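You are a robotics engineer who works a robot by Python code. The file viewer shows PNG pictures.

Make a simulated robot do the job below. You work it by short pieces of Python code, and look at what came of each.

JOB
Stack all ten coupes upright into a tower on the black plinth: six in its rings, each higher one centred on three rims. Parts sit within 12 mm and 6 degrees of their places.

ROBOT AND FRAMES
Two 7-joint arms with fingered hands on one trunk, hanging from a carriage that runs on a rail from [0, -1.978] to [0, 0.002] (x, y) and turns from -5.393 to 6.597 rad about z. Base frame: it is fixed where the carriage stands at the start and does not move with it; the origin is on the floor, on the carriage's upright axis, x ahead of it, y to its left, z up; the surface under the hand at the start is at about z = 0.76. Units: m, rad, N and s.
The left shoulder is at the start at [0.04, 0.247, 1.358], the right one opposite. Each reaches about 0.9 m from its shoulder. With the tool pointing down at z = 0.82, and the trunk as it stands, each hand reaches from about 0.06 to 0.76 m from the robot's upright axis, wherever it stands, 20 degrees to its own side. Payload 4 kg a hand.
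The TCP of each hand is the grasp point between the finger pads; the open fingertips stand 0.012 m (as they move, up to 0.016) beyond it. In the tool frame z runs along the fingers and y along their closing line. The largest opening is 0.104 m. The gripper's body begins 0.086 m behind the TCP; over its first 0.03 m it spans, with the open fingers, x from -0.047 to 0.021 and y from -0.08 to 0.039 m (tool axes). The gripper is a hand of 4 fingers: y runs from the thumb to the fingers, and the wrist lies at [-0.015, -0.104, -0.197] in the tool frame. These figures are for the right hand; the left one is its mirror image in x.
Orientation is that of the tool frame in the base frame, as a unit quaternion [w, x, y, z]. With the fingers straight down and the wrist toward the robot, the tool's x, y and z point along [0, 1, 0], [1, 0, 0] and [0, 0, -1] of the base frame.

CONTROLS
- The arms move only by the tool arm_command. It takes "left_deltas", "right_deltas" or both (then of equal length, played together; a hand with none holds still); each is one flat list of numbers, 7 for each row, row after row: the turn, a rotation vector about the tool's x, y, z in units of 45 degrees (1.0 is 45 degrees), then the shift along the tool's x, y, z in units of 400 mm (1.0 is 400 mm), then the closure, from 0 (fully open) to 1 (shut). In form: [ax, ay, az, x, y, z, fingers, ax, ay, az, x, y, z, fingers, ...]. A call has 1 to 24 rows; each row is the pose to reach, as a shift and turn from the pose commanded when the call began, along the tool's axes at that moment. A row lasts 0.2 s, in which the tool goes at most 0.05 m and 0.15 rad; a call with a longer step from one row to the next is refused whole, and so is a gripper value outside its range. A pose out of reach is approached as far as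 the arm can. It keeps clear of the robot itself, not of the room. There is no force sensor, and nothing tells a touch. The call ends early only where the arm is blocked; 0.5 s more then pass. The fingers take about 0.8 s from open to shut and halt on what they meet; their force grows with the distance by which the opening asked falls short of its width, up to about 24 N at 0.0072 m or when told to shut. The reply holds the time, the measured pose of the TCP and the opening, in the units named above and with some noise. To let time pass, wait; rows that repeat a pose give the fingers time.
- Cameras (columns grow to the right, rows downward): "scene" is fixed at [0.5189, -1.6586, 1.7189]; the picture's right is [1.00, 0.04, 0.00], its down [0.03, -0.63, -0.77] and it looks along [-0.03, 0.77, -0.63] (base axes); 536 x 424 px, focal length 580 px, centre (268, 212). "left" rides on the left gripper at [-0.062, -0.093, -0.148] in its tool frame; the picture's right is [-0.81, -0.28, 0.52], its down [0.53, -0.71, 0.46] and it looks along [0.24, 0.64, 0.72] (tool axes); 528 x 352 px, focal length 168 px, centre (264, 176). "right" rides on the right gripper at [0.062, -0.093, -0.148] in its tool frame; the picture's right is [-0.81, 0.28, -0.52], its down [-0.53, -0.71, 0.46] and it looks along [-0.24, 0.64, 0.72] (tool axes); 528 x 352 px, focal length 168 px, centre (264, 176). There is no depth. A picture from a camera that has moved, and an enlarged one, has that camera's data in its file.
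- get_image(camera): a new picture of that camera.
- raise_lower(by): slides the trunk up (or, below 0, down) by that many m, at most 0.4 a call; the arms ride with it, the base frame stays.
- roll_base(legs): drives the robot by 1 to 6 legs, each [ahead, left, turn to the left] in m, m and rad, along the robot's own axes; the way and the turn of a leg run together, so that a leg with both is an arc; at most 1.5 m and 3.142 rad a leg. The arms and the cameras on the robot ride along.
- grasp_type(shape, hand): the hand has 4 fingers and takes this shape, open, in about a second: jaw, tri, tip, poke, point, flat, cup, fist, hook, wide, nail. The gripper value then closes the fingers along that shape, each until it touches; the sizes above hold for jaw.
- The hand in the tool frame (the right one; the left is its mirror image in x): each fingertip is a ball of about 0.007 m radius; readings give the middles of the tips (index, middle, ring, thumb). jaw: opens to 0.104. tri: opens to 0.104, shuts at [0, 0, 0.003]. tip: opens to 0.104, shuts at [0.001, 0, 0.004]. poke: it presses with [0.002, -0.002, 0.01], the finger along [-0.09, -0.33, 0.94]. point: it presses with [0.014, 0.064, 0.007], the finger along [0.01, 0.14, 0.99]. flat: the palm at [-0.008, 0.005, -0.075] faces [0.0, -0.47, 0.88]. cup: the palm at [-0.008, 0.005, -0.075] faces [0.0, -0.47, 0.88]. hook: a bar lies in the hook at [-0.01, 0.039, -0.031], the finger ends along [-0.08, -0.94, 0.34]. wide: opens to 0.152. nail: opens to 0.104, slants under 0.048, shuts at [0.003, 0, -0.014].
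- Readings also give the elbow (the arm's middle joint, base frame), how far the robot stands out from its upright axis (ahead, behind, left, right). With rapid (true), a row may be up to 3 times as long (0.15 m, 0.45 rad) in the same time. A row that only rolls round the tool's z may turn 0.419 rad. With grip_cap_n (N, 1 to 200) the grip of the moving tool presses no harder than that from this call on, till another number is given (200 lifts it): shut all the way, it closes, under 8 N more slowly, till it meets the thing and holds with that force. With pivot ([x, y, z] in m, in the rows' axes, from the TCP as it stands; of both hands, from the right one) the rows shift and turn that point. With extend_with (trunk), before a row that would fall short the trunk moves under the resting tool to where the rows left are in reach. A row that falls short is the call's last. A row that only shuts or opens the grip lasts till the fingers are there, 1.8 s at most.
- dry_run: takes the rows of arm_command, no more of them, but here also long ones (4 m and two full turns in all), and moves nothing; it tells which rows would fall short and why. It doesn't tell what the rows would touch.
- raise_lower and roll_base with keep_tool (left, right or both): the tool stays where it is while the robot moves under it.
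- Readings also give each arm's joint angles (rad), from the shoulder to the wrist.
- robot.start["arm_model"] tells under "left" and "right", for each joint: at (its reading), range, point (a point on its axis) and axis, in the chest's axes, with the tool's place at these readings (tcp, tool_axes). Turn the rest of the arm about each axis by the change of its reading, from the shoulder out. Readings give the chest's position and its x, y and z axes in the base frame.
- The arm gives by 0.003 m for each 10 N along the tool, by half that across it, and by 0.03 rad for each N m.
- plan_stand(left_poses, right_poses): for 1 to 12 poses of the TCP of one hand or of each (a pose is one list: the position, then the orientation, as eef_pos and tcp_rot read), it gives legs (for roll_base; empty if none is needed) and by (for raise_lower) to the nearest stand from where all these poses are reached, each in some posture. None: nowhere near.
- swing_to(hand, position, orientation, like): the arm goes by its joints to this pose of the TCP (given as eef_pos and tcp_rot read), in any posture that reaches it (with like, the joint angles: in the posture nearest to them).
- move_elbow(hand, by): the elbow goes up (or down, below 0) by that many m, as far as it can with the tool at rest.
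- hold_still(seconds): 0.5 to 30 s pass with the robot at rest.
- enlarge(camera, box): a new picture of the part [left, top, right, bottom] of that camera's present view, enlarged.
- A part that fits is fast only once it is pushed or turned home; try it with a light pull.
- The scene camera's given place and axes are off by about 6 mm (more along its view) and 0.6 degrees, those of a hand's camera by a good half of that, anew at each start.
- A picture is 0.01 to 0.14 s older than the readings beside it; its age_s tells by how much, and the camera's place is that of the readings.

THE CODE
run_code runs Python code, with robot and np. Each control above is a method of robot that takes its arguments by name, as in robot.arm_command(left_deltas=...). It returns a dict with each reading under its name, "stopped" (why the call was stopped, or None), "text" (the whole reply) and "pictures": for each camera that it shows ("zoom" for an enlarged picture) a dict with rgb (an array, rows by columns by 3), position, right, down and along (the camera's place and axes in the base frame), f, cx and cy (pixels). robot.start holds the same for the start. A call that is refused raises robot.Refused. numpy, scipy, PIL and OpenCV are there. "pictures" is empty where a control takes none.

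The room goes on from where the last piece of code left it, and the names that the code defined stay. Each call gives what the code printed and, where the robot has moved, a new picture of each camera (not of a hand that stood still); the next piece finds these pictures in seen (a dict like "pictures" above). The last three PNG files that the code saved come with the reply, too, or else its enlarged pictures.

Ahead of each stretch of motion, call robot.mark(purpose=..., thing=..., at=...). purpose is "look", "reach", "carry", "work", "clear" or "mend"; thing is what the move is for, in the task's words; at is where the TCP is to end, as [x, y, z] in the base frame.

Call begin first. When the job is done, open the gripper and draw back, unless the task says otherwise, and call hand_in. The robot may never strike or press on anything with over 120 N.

Request:
begin()

```text
The code runs in /workdir/runs/start0.
time: 0.0
left_eef_pos: [0.456, -0.0587, 1.0197]
left_tcp_rot: [-0.001, 0.707, 0.708, 0.001]
left_gripper_width: 0.1036
left_shape: jaw
left_fingertips: [[-0.0061, 0.0577, 0.003], [0.0107, 0.0593, 0.0043], [0.0279, 0.0593, 0.0], [-0.0011, -0.059, 0.0023]]
left_joint angles: [0.511, 0.091, -0.998, 1.88, -0.065, -1.731, 0.99]
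left_elbow: [0.2151, 0.2531, 1.0829]
right_eef_pos: [0.3522, -0.3751, 1.0619]
right_tcp_rot: [0.0, 0.707, 0.707, -0.001]
right_gripper_width: 0.1037
right_shape: jaw
right_fingertips: [[0.0057, 0.0575, 0.0027], [-0.01, 0.0592, 0.0039], [-0.0283, 0.0588, -0.0002], [-0.0003, -0.0593, 0.0021]]
right_joint angles: [0.047, 2.149, -0.689, 2.508, 0.38, -0.49, 1.674]
right_elbow: [0.0557, -0.5341, 1.5185]
trunk travel left (down, up): [-0.48, 0.283]
robot x, y, heading: [0.002, -0.0006, -0.001]
stands out: [0.532, 0.094, 0.326, 0.611]
chest position: [-0.0005, -0.0017, 1.3578]
chest axes: [[1.0, 0.0, 0.0], [0.0, 1.0, 0.0], [0.0, 0.0, 1.0]]
at 0 s; pictures: scene, right, left
```

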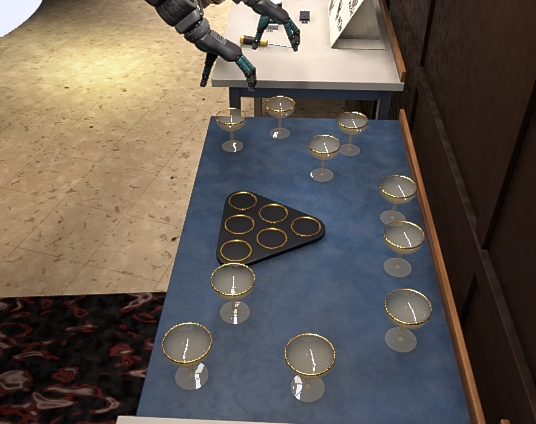

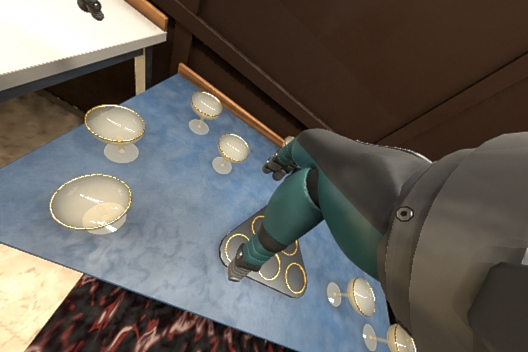

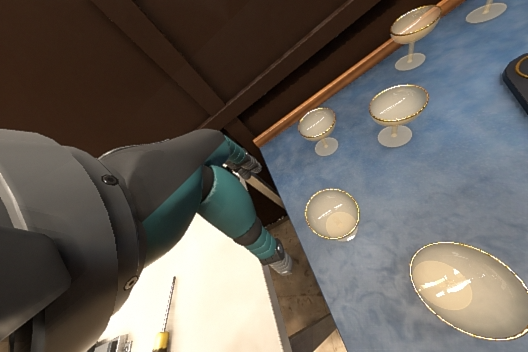

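```python
import json, pickle
from PIL import Image
print(robot.start.keys())
print(json.dumps(robot.start['arm_model'],default=str))
P=robot.start['pictures']
for k,p in P.items():
    print(k,{a:b for a,b in p.items() if a!='rgb'})
r=robot.enlarge(camera='scene',box=[200,170,340,280])
print(r['text'])
print({a:b for a,b in r['pictures']['zoom'].items() if a!='rgb'}, r['pictures']['zoom']['rgb'].shape)
r=robot.enlarge(camera='scene',box=[150,250,280,400])
r=robot.enlarge(camera='scene',box=[200,80,390,200])
```

```text
dict_keys(['stopped', 'text', 'time', 'left_eef_pos', 'left_tcp_rot', 'left_gripper_width', 'left_shape', 'left_fingertips', 'left_joint angles', 'left_elbow', 'right_eef_pos', 'right_tcp_rot', 'right_gripper_width', 'right_shape', 'right_fingertips', 'right_joint angles', 'right_elbow', 'trunk travel left (down, up)', 'robot x, y, heading', 'stands out', 'chest position', 'chest axes', 'pictures', 'arm_model'])
{"left": {"at": [0.51156, 0.09128, -0.99833, 1.88024, -0.0644, -1.73084, 0.98943], "range": [[-1.15192, 2.96706], [-0.40143, 2.56563], [-2.56563, 2.56563], [0.03491, 2.51327], [-2.86234, 2.86234], [-2.00713, 2.00713], [-3.00197, 3.00197]], "point": [[0.04, 0.1765, 0.0], [0.04, 0.2483, 0.0], [0.0874, 0.2571, -0.0845], [0.2139, 0.2521, -0.2756], [0.2708, 0.1541, -0.2482], [0.3514, -0.0431, -0.1399], [0.3845, -0.0431, -0.1838]], "axis": [[0.0, -1.0, 0.0], [0.872, 0.0, 0.4895], [-0.4875, -0.0911, 0.8684], [-0.7088, -0.5394, -0.4545], [-0.3372, 0.8251, -0.4534], [-0.6674, -0.5491, -0.503], [-0.6017, -0.0002, 0.7987]], "slides": [false, false, false, false, false, false, false], "tcp": [0.4559, -0.0581, -0.3371], "tool_axes": [[-0.0001, 1.0, 0.0001], [1.0, 0.0001, -0.0001], [-0.0001, 0.0001, -1.0]]}, "right": {"at": [0.0473, 2.14885, -0.6901, 2.50856,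 0.38013, -0.49096, 1.67447], "range": [[-1.15192, 2.96706], [-0.40143, 2.56563], [-2.56563, 2.56563], [0.03491, 2.51327], [-2.86234, 2.86234], [-2.00713, 2.00713], [-3.00197, 3.00197]], "point": [[0.04, -0.1765, 0.0], [0.04, -0.2483, 0.0], [0.0375, -0.3298, 0.0531], [0.0561, -0.5307, 0.1618], [0.1306, -0.5018, 0.0769], [0.2481, -0.3896, -0.0984], [0.2812, -0.3895, -0.1423]], "axis": [[0.0, -1.0, 0.0], [-0.9989, 0.0, -0.0472], [-0.0258, -0.8376, 0.5457], [0.6054, 0.4213, 0.6752], [0.4914, 0.4695, -0.7335], [0.7945, 0.1034, 0.5984], [0.6015, 0.0008, -0.7989]], "slides": [false, false, false, false, false, false, false], "tcp": [0.3525, -0.3744, -0.2957], "tool_axes": [[-0.0004, 1.0, 0.0007], [1.0, 0.0004, -0.0004], [-0.0004, 0.0007, -1.0]]}}
scene {'position': array([ 0.5189, -1.6586,  1.7189]), 'right': array([0.999, 0.045, 0.   ]), 'down': array([ 0.0285, -0.6333, -0.7733]), 'along': array([-0.0348,  0.7726, -0.634 ]), 'f': 579.8, 'cx': 268.0, 'cy': 212.0, 'age_s': 0.08}
right {'position': array([ 0.2613, -0.3142,  1.2096]), 'right': array([ 0.2762, -0.8106,  0.5163]), 'down': array([-0.7131, -0.5329, -0.4554]), 'along': array([ 0.6443, -0.2424, -0.7254]), 'f': 168.0, 'cx': 264.0, 'cy': 176.0, 'age_s': 0.05}
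left {'position': array([ 0.3634, -0.1213,  1.1678]), 'right': array([-0.2755, -0.8103, -0.5173]), 'down': array([-0.7138,  0.5329, -0.4544]), 'along': array([ 0.6438,  0.244 , -0.7252]), 'f': 168.0, 'cx': 264.0, 'cy': 176.0, 'age_s': 0.015}
3.83 times; it has an f, cx and cy of its own
{'position': array([ 0.5189, -1.6586,  1.7189]), 'right': array([0.999, 0.045, 0.   ]), 'down': array([ 0.0285, -0.6333, -0.7733]), 'along': array([-0.0348,  0.7726, -0.634 ]), 'f': 2219.8, 'cx': 260.3, 'cy': 162.2, 'age_s': 0.08} (424, 536, 3)
at 0 s; pictures: 002_zoom.png, 003_zoom.png, 004_zoom.png
```

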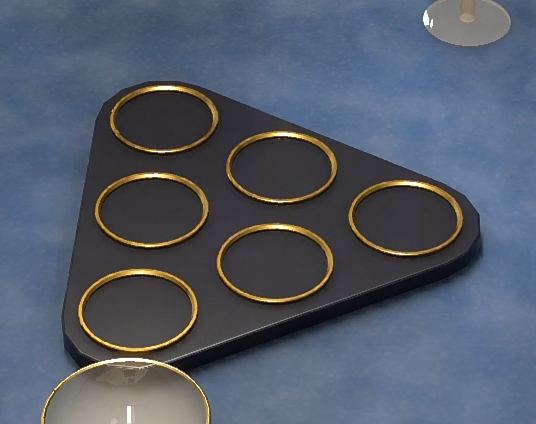

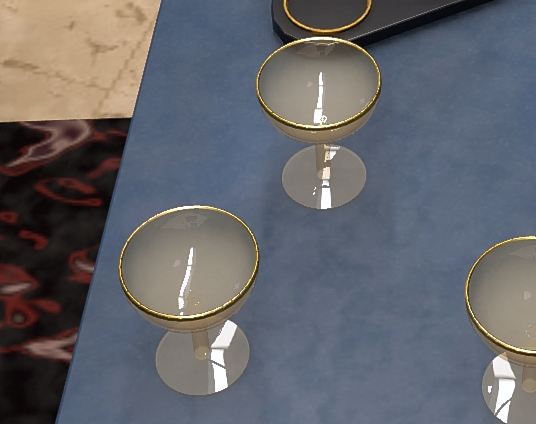

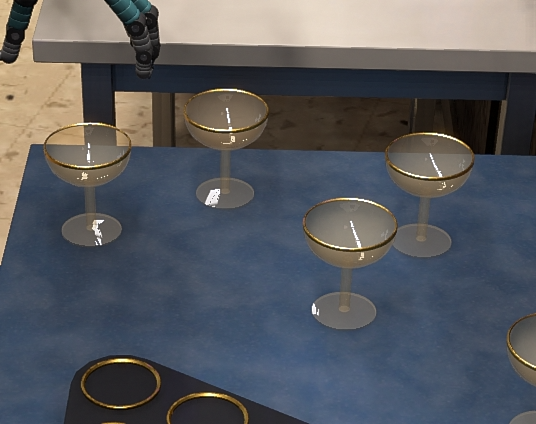

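```python
import cv2
from scipy.spatial.transform import Rotation as Rot
from scipy.optimize import least_squares
def proj(p,X):
    X=np.atleast_2d(X)-p['position']
    z=X@p['along']
    return np.stack([p['cx']+p['f']*(X@p['right'])/z,p['cy']+p['f']*(X@p['down'])/z],-1)
def ray(p,uv):
    uv=np.atleast_2d(uv).astype(float)
    d=p['along']+np.outer((uv[:,0]-p['cx'])/p['f'],p['right'])+np.outer((uv[:,1]-p['cy'])/p['f'],p['down'])
    return d
def onz(p,uv,z):
    d=ray(p,uv); t=(z-p['position'][2])/d[:,2]
    return p['position']+d*t[:,None]
S0=P['scene']
feet={'A':(232,146),'B':(279,133),'C':(350,150),'D':(322,175),'E':(393,217),'F':(397,267),'G':(401,338),'H':(308,386),'I':(192,376),'J':(235,312)}
rims={'A':(231,116),'B':(280,104),'C':(352,120),'D':(324,144),'E':(398,186),'F':(404,234),'G':(408,306),'H':(310,354),'I':(187,342),'J':(233,278)}
Z={}
for k in feet:
    print(k,onz(S0,feet[k],0.76).round(3))
    c=(np.array(feet[k])+rims[k])/2
    w,h=(112,88) if c[1]>250 else (90,71)
    box=[int(c[0]-w/2),int(c[1]-h/2),int(c[0]+w/2),int(c[1]+h/2)]
    Z[k]=robot.enlarge(camera='scene',box=box)['pictures']['zoom']
Z['pl']=robot.enlarge(camera='scene',box=[210,180,330,275])['pictures']['zoom']
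def sheet(imgs,n,name):
    h=max(i.shape[0] for i in imgs); w=max(i.shape[1] for i in imgs)
    m=(len(imgs)+n-1)//n
    o=np.zeros((h*m,w*n,3),np.uint8)
    for j,i in enumerate(imgs):
        o[(j//n)*h:(j//n)*h+i.shape[0],(j%n)*w:(j%n)*w+i.shape[1]]=i
    Image.fromarray(o).save(name)
sheet([Z[k]['rgb'] for k in 'ABCDEF'],3,'s1.png')
sheet([Z[k]['rgb'] for k in ['G','H','I','J','pl']],3,'s2.png')
```

```text
A [[ 0.343 -0.18   0.76 ]]
B [[ 0.483 -0.099  0.76 ]]
C [[ 0.699 -0.186  0.76 ]]
D [[ 0.611 -0.318  0.76 ]]
E [[ 0.79  -0.496  0.76 ]]
F [[ 0.777 -0.679  0.76 ]]
G [[ 0.759 -0.887  0.76 ]]
H [[ 0.566 -1.01   0.76 ]]
I [[ 0.342 -0.998  0.76 ]]
J [[ 0.411 -0.833  0.76 ]]
at 0 s; pictures: s1.png, s2.png
```

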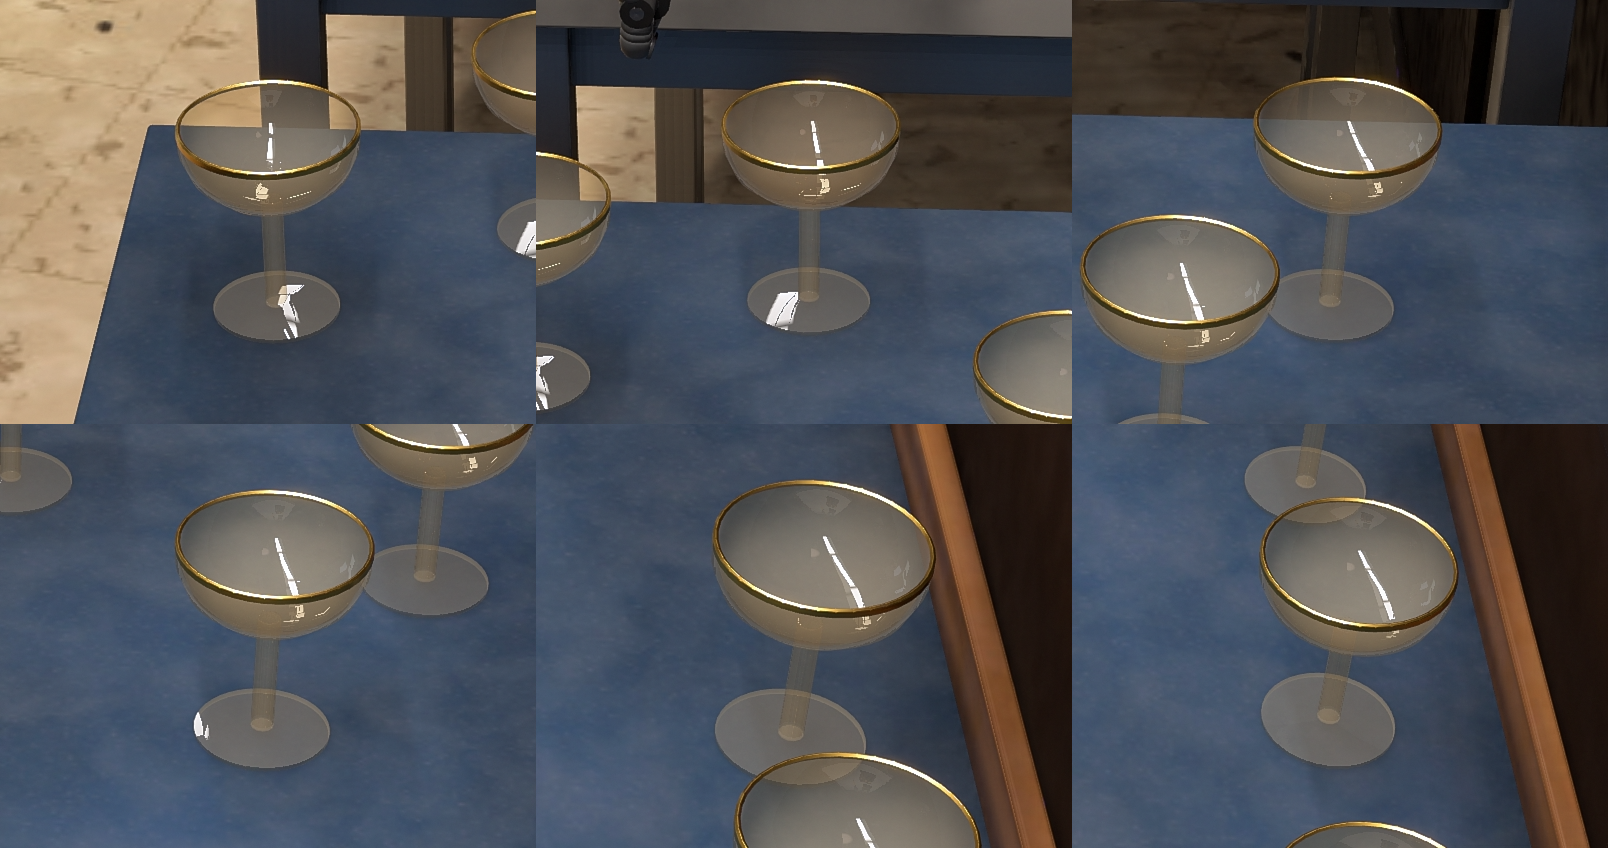

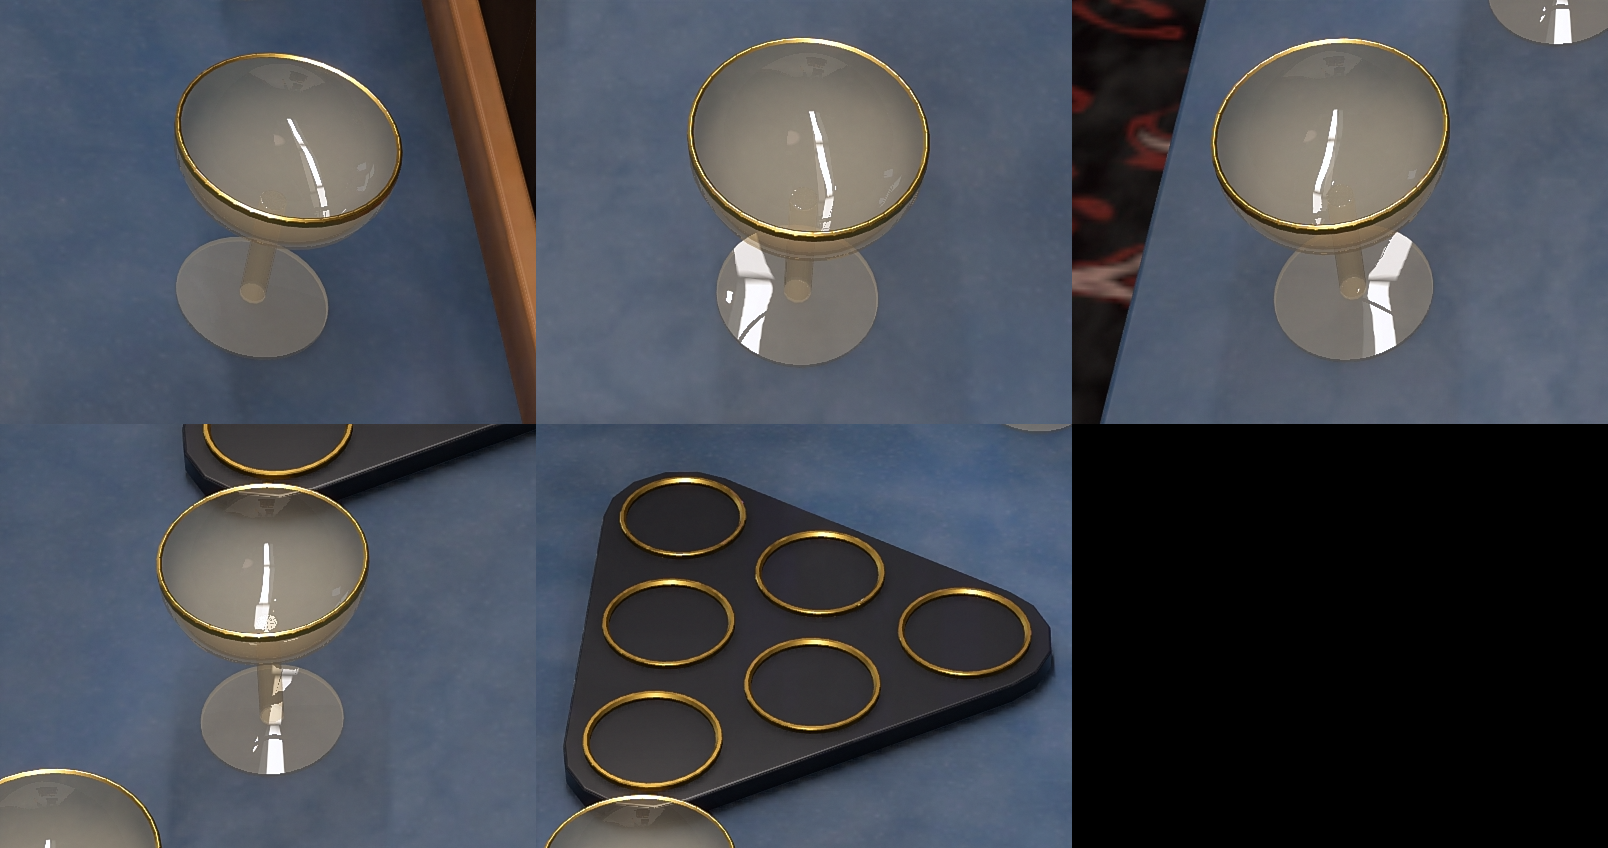

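```python
def zoom_at(cam,p,X,half,minw=None):
    # enlarge round 3D point X
    uv=proj(p,X)[0]
    H,W=(424,536) if cam=='scene' else (352,528)
    w=2*half; h=w*H/W
    l=np.clip(uv[0]-w/2,0,W-w); t=np.clip(uv[1]-h/2,0,H-h)
    return robot.enlarge(camera=cam,box=[int(l),int(t),int(l+w),int(t+h)])['pictures']['zoom']
pos0={k:onz(S0,feet[k],0.76)[0] for k in feet}
ZR={};ZL={}
for k,h in (('A',70),('B',60),('C',44),('D',44),('J',50)):
    ZR[k]=zoom_at('right',P['right'],pos0[k]+[0,0,0.07],h)
ZR['pl']=robot.enlarge(camera='right',box=[195,205,339,301])['pictures']['zoom']
for k,h in (('A',90),('B',50),('C',44),('D',60),('E',60)):
    ZL[k]=zoom_at('left',P['left'],pos0[k]+[0,0,0.07],h)
sheet([ZR[k]['rgb'] for k in ZR],3,'s1.png')
sheet([ZL[k]['rgb'] for k in ZL],3,'s2.png')
```

```text
at 0 s; pictures: s1.png, s2.png
```

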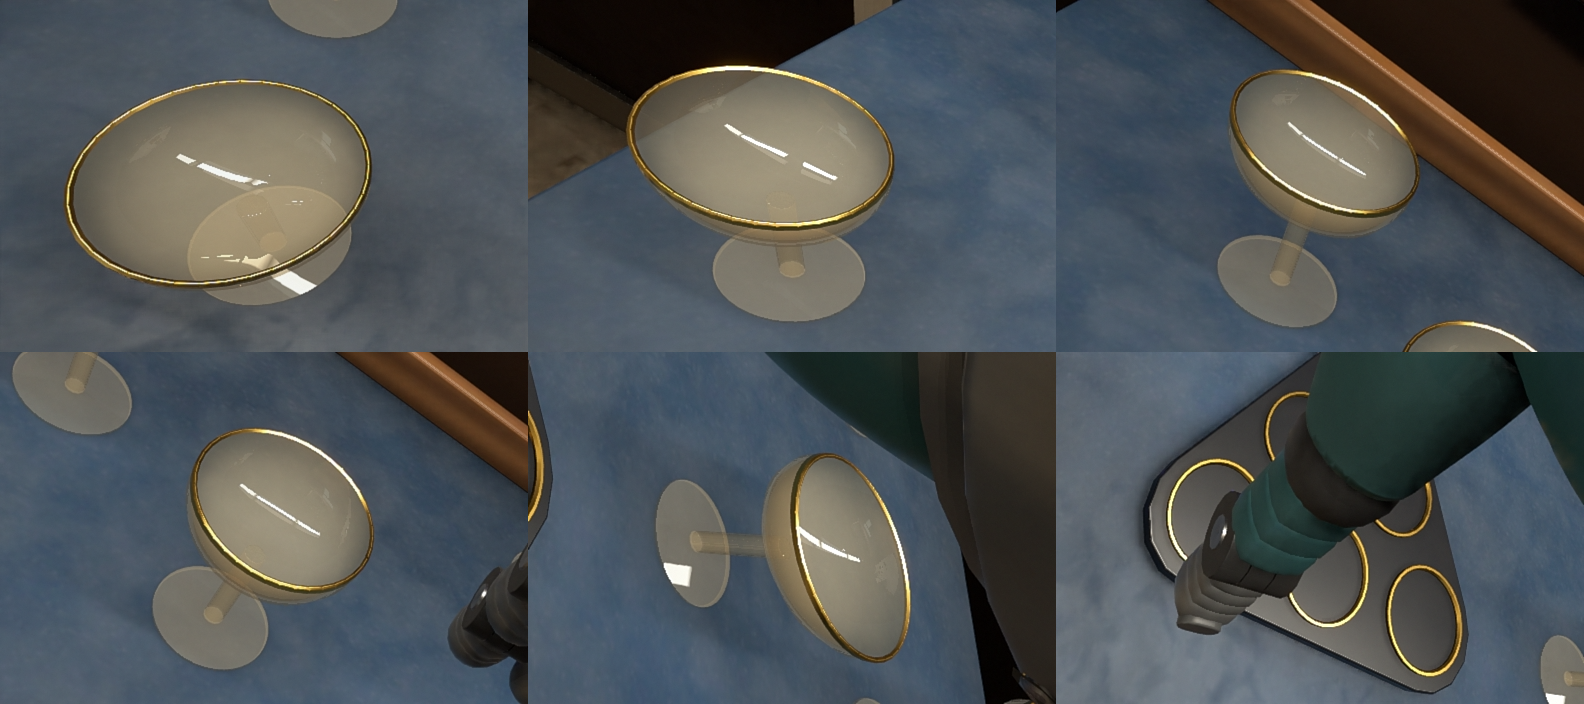

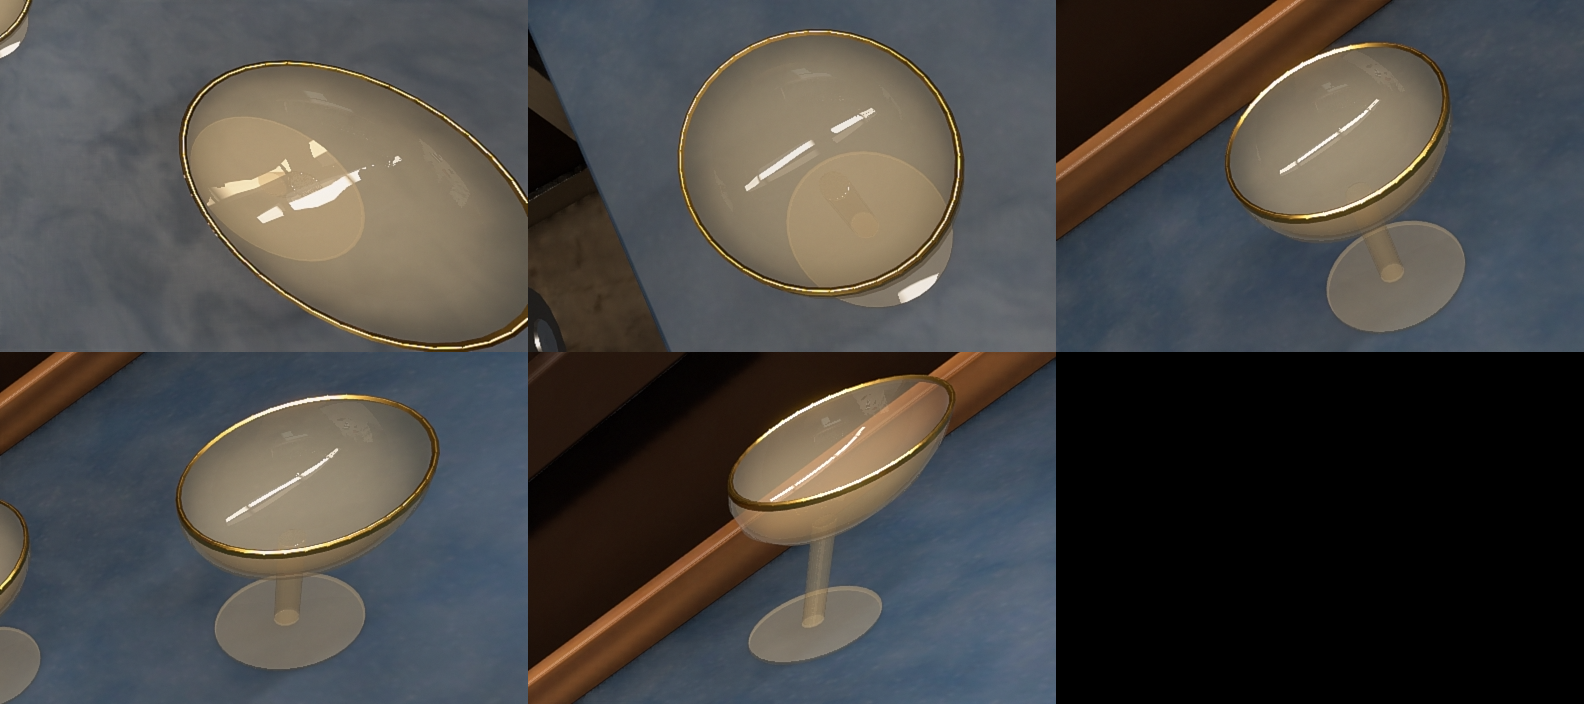

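```python
from scipy.ndimage import map_coordinates, gaussian_filter
from scipy.optimize import minimize
def gold(rgb):
    a=rgb.astype(float)
    R,G,B=a[...,0],a[...,1],a[...,2]
    s=(np.minimum(R,G*1.25)-B)/(np.maximum(R,G)+25)
    g=np.clip((s-0.33)/0.2,0,1)*(G>0.58*R)*(R>35)
    w=np.clip((R-205)/30,0,1)*np.clip((G-185)/30,0,1)
    return np.maximum(g,w*0.9)
def circ(c,r,n=120,nrm=None):
    t=np.linspace(0,2*np.pi,n,endpoint=False)
    if nrm is None: u,v=np.array([1.,0,0]),np.array([0,1.,0])
    else:
        nrm=np.array(nrm)/np.linalg.norm(nrm); u=np.cross([0,1,0],nrm);u/=np.linalg.norm(u);v=np.cross(nrm,u)
    return np.array(c)+r*(np.outer(np.cos(t),u)+np.outer(np.sin(t),v))
def fit_img(p,c,r,search=0.02,rs=(0.9,1.1),nrm=None):
    g=gold(p['rgb'])
    def score(x,gg):
        uv=proj(p,circ([x[0],x[1],c[2]],x[2],nrm=nrm))
        return -map_coordinates(gg,[uv[:,1]-.5,uv[:,0]-.5],order=1).mean()
    g1=gaussian_filter(g,3)
    best=min(((score((c[0]+a,c[1]+b,r*s),g1),(c[0]+a,c[1]+b,r*s)) for a in np.arange(-search,search+1e-9,0.002) for b in np.arange(-search,search+1e-9,0.002) for s in np.linspace(rs[0],rs[1],7)))
    x=np.array(best[1])
    for sg in (3,1.5):
        gg=gaussian_filter(g,sg)
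        x=minimize(score,x,args=(gg,),method='Nelder-Mead',options=dict(xatol=1e-5,fatol=1e-5,initial_simplex=x+np.vstack([np.zeros(3),np.eye(3)*0.001]))).x
    uv=proj(p,circ([x[0],x[1],c[2]],x[2],nrm=nrm))
    tg=np.roll(uv,-1,0)-np.roll(uv,1,0); nn=np.stack([tg[:,1],-tg[:,0]],1); nn/=np.linalg.norm(nn,axis=1)[:,None]
    s=np.arange(-8,8.01,0.5); pts=[]
    for q,n in zip(uv,nn):
        l=q+np.outer(s,n)
        if l.min()<1 or l[:,0].max()>g.shape[1]-1 or l[:,1].max()>g.shape[0]-1: continue
        v=map_coordinates(g,[l[:,1]-.5,l[:,0]-.5],order=1)
        if v.max()<0.6 or v[0]>0.25 or v[-1]>0.25: continue
        pts.append(q+n*(v@s)/v.sum())
    return x,np.array(pts),-score(x,gg)
def draw(p,pts,c=None):
    im=p['rgb'].copy()
    for q in pts: cv2.circle(im,(int(q[0]),int(q[1])),1,(255,0,0),-1)
    return im
OBS=[];ims=[]
for nm,D in (('scene',Z),('right',ZR),('left',ZL)):
    for k,p in D.items():
        if k=='pl': continue
        x,pts,sc=fit_img(p,[pos0[k][0],pos0[k][1],0.868],0.047,search=0.024)
        print(nm,k,x.round(4),len(pts),round(sc,2))
        OBS.append((nm,k,'rim',p,pts)); ims.append(draw(p,pts))
sheet(ims[:12],4,'s1.png');sheet(ims[12:],4,'s2.png')
```

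```text
scene A [ 0.3454 -0.1895  0.0442] 109 0.61
scene B [ 0.4855 -0.1093  0.0443] 118 0.62
scene C [ 0.6952 -0.1945  0.0443] 109 0.57
scene D [ 0.6106 -0.326   0.0441] 116 0.58
scene E [ 0.7863 -0.5081  0.0441] 115 0.61
scene F [ 0.7758 -0.6862  0.044 ] 115 0.58
scene G [ 0.7557 -0.8961  0.044 ] 119 0.67
scene H [ 0.5647 -1.0168  0.044 ] 119 0.72
scene I [ 0.3421 -1.0012  0.044 ] 119 0.71
scene J [ 0.4107 -0.8388  0.044 ] 111 0.69
right A [ 0.33   -0.1847  0.0439] 115 0.59
right B [ 0.4694 -0.1042  0.0441] 120 0.76
right C [ 0.679  -0.1882  0.0441] 113 0.6
right D [ 0.5949 -0.3187  0.0438] 118 0.62
right J [ 0.3991 -0.8246  0.0434] 111 0.62
left A [ 0.3366 -0.1892  0.0435] 92 0.51
left B [ 0.4743 -0.1098  0.0435] 120 0.68
left C [ 0.6829 -0.1928  0.0436] 107 0.67
left D [ 0.6002 -0.3227  0.0436] 118 0.7
left E [ 0.7765 -0.5022  0.0439] 112 0.67
at 0 s; pictures: none, as the robot has not moved
```

```python
def qR(q): return Rot.from_quat([q[1],q[2],q[3],q[0]]).as_matrix()
def Rq(R):
    q=Rot.from_matrix(R).as_quat(); return [q[3],q[0],q[1],q[2]]
st=robot.start
def tipsW(st,h):
    return np.array(st[h+'_eef_pos'])+np.array(st[h+'_fingertips'])@qR(st[h+'_tcp_rot']).T
HZ={}
HZ['sr']=robot.enlarge(camera='scene',box=[160,0,285,99])['pictures']['zoom']
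HZ['sl']=robot.enlarge(camera='scene',box=[230,0,320,71])['pictures']['zoom']
HZ['r']=robot.enlarge(camera='right',box=[210,120,360,300])['pictures']['zoom']
HZ['l']=robot.enlarge(camera='left',box=[168,120,318,300])['pictures']['zoom']
ims=[]
for k,h in (('sr','right'),('sl','left'),('r','right'),('l','left')):
    p=HZ[k]; im=cv2.resize(p['rgb'],None,fx=1.5,fy=1.5,interpolation=cv2.INTER_CUBIC)
    T=tipsW(st,h)
    for X in T:
        uv=proj(p,X)[0]*1.5; rr=0.007*p['f']/((X-p['position'])@p['along'])*1.5
        cv2.circle(im,(int(uv[0]),int(uv[1])),int(rr),(255,0,0),1)
    ims.append(im); print(k,p['rgb'].shape,p['f'])
sheet(ims,2,'s1.png')
```

```text
sr (424, 536, 3) 2483.2
sl (424, 536, 3) 3453.0
r (352, 528, 3) 328.5
l (352, 528, 3) 328.5
at 0 s; pictures: s1.png
```

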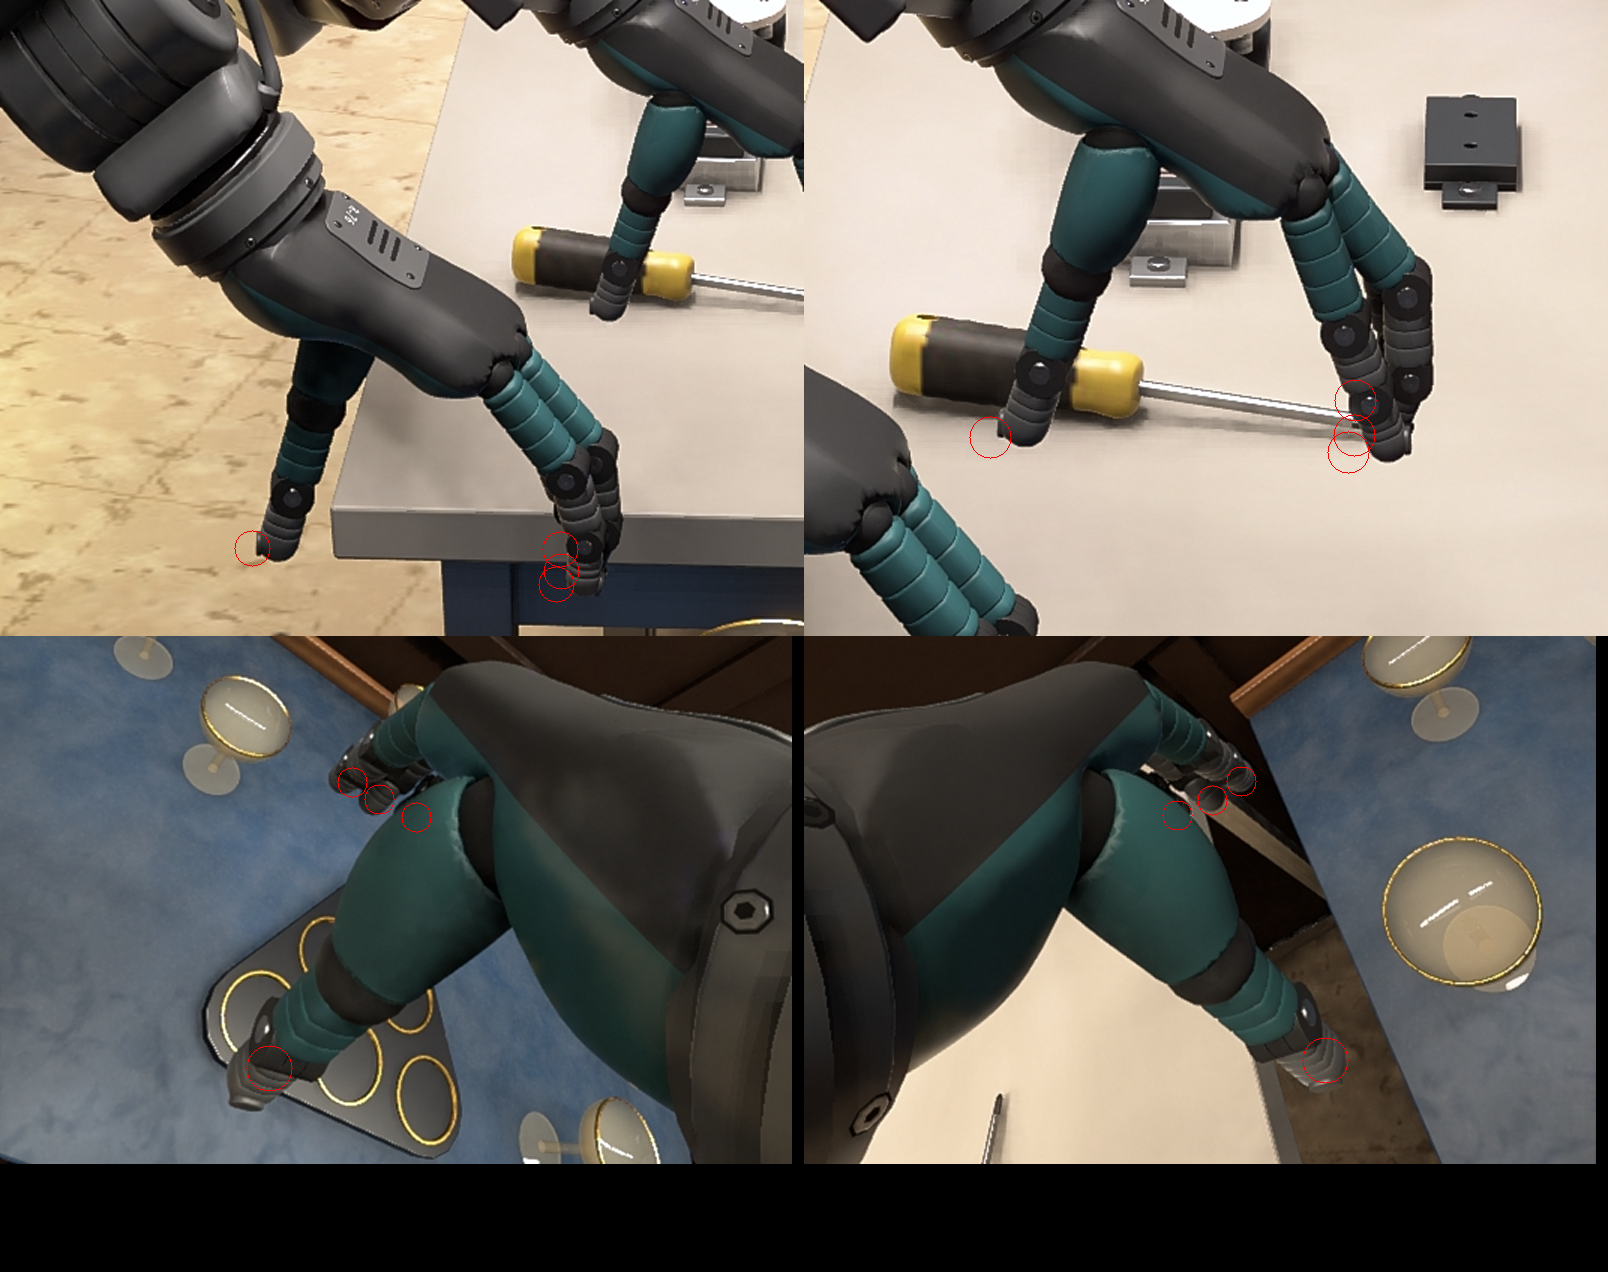

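```python
ringpx={1:(242,201),2:(240,224),3:(236,250),4:(273,213),5:(271,237),6:(307,226)}
ZP={}
ims=[]
ring0={}
for i,uv in ringpx.items():
    X=onz(S0,uv,0.778)[0]
    ZP[i]=zoom_at('scene',S0,X,45)
    x,pts,sc=fit_img(ZP[i],X,0.036,search=0.008)
    ring0[i]=np.array([x[0],x[1],0.778])
    print(i,x.round(4),len(pts),round(sc,2))
    OBS.append(('scene',i,'ring',ZP[i],pts)); ims.append(draw(ZP[i],pts))
for i in (1,3,5):
    x,pts,sc=fit_img(ZR['pl'],ring0[i]+[-0.013,0.008,0],0.0355,search=0.012,rs=(0.98,1.02))
    print(i,x.round(4),len(pts),round(sc,2))
    OBS.append(('right',i,'ring',ZR['pl'],pts)); ims.append(draw(ZR['pl'],pts))
sheet(ims,3,'s1.png')
for a,b in ((1,2),(2,3),(1,4),(4,6),(3,5),(5,6),(2,4),(2,5),(4,5)): print(a,b,np.linalg.norm(ring0[a]-ring0[b]).round(4))
```

```text
1 [ 0.3994 -0.4682  0.0353] 119 0.81
2 [ 0.3988 -0.5639  0.0353] 120 0.89
3 [ 0.3982 -0.6593  0.0354] 120 0.94
4 [ 0.4818 -0.5163  0.0354] 120 0.87
5 [ 0.4812 -0.6119  0.0354] 120 0.92
6 [ 0.564  -0.5646  0.0354] 120 0.83
1 [ 0.3878 -0.4667  0.0351] 65 0.39
3 [ 0.3877 -0.6571  0.0351] 120 0.8
5 [ 0.468  -0.6116  0.0328] 52 0.33
1 2 0.0957
2 3 0.0954
1 4 0.0954
4 6 0.0953
3 5 0.0955
5 6 0.0954
2 4 0.0957
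2 5 0.0954
4 5 0.0956
at 0 s; pictures: s1.png
```

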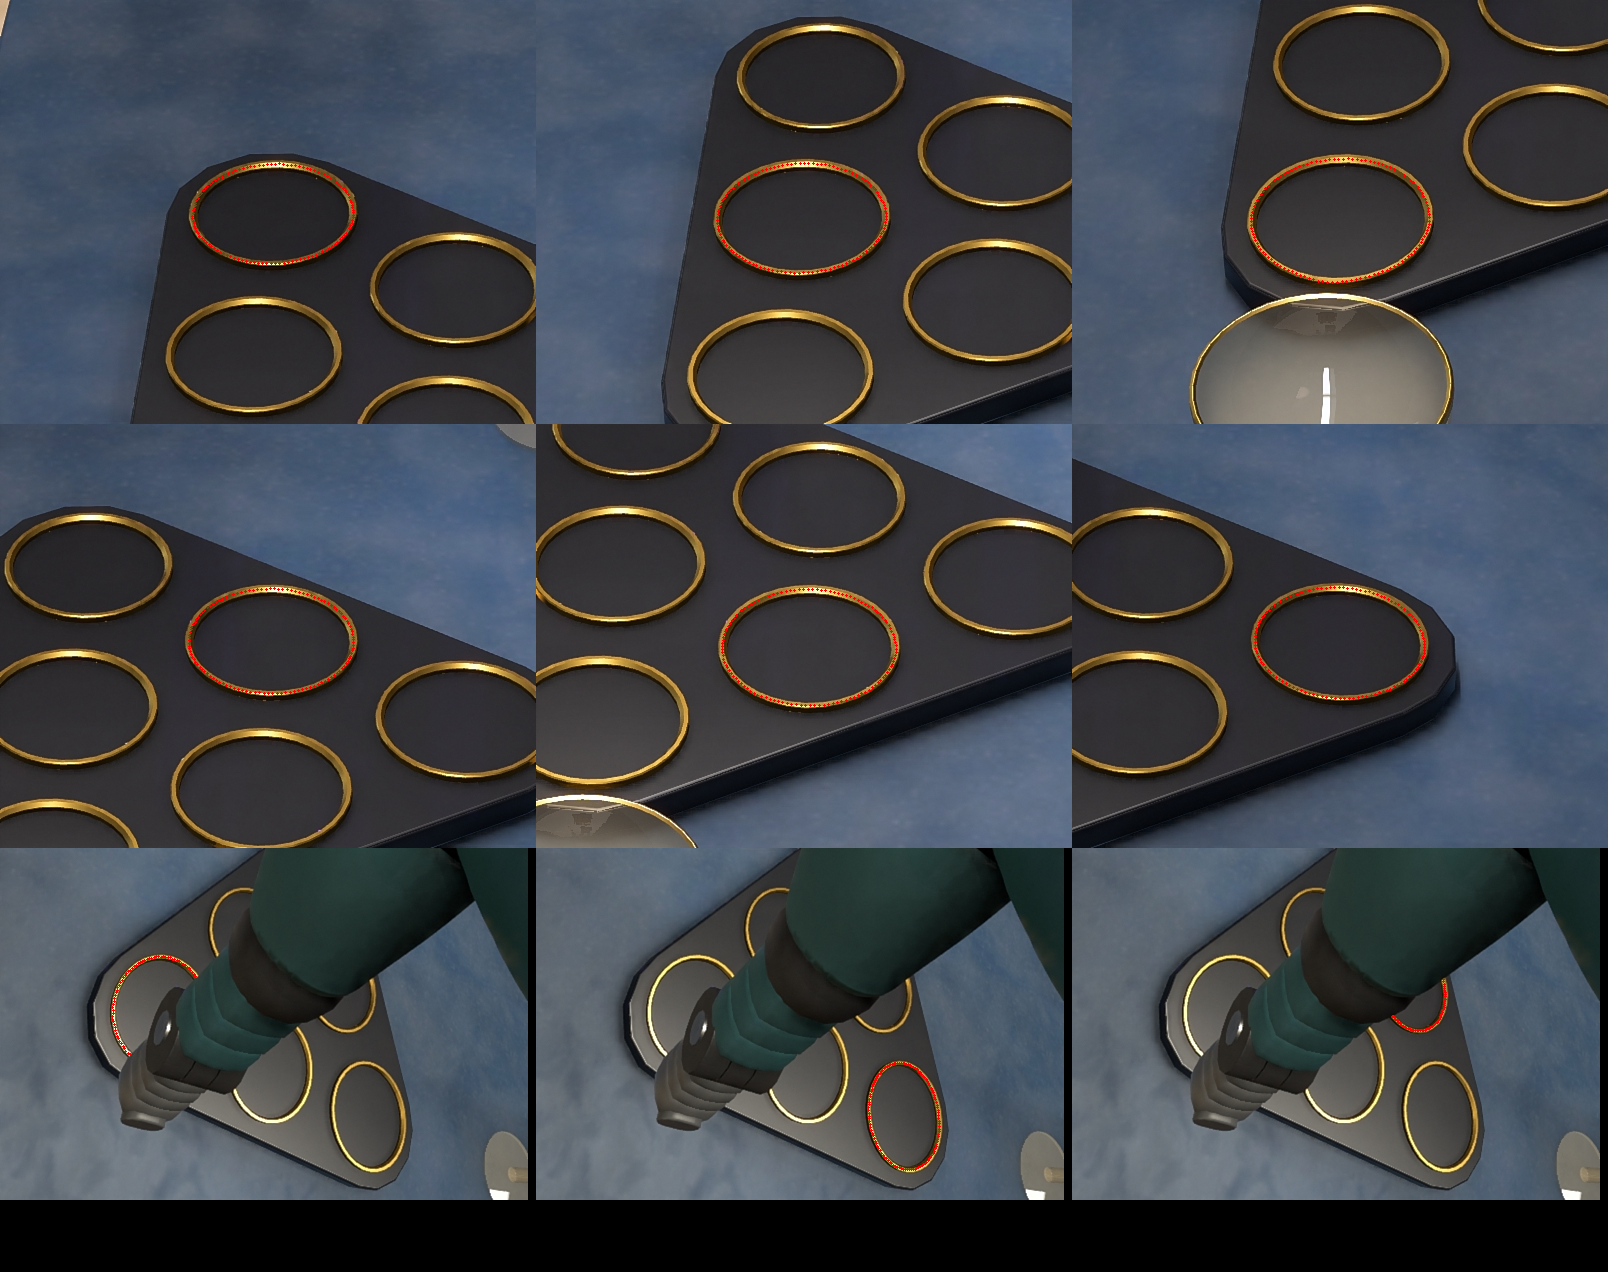

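```python
def foot_pts(p,c,r=0.031,search=0.02):
    a=p['rgb'].astype(float); f=gaussian_filter((a[...,0]-a[...,2])/(a.sum(2)+30),1.0)
    def edge(x):
        ui=proj(p,circ([x[0],x[1],c[2]],x[2]-0.0015)); uo=proj(p,circ([x[0],x[1],c[2]],x[2]+0.0015))
        d=map_coordinates(f,[ui[:,1]-.5,ui[:,0]-.5],order=1)-map_coordinates(f,[uo[:,1]-.5,uo[:,0]-.5],order=1)
        return -np.clip(d,-0.02,0.06).mean()
    x=np.array(min(((edge((c[0]+i,c[1]+j,r)),(c[0]+i,c[1]+j,r)) for i in np.arange(-search,search,0.001) for j in np.arange(-search,search,0.001)))[1])
    uv=proj(p,circ([x[0],x[1],c[2]],x[2])); cc=uv.mean(0)
    tg=np.roll(uv,-1,0)-np.roll(uv,1,0); nn=np.stack([tg[:,1],-tg[:,0]],1); nn/=np.linalg.norm(nn,axis=1)[:,None]
    s=np.arange(-6,6.01,0.25); pts=[]
    for q,n in zip(uv,nn):
        if (q-cc)@n<0:n=-n
        l=q+np.outer(s,n); v=map_coordinates(f,[l[:,1]-.5,l[:,0]-.5],order=1)
        if v[0]-v[-1]<0.03 or v[-1]>-0.04 or v[0]>0.05: continue
        m=(v[:6].mean()+v[-6:].mean())/2; i=np.where(v<m)[0][0]
        if 4<i<len(s)-4: pts.append(l[i])
    return x,np.array(pts)
ims=[];FO=[]
for nm,D,ks in (('scene',Z,'ABCDEFGHIJ'),('right',ZR,'BCDJ'),('left',ZL,'CDE')):
    for k in ks:
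        x,pts=foot_pts(D[k],[pos0[k][0],pos0[k][1],0.762]); print(nm,k,x.round(4),len(pts))
        FO.append((nm,k,'foot',D[k],pts)); ims.append(draw(D[k],pts))
sheet(ims[:9],3,'s1.png');sheet(ims[9:],3,'s2.png')
```

```text
scene A [ 0.3451 -0.184   0.031 ] 113
scene B [ 0.4861 -0.1031  0.031 ] 113
scene C [ 0.6958 -0.1889  0.031 ] 91
scene D [ 0.6114 -0.3213  0.031 ] 113
scene E [ 0.7875 -0.5039  0.031 ] 77
scene F [ 0.7777 -0.6821  0.031 ] 113
scene G [ 0.7567 -0.8931  0.031 ] 105
scene H [ 0.5651 -1.0152  0.031 ] 88
scene I [ 0.3416 -0.9989  0.031 ] 91
scene J [ 0.4105 -0.8349  0.031 ] 101
right B [ 0.4711 -0.1021  0.031 ] 87
right C [ 0.6828 -0.1869  0.031 ] 112
right D [ 0.5984 -0.3183  0.031 ] 96
right J [ 0.4005 -0.8299  0.031 ] 112
left C [ 0.6868 -0.1939  0.031 ] 78
left D [ 0.6034 -0.3253  0.031 ] 33
left E [ 0.7805 -0.5059  0.031 ] 56
at 0 s; pictures: s1.png, s2.png
```

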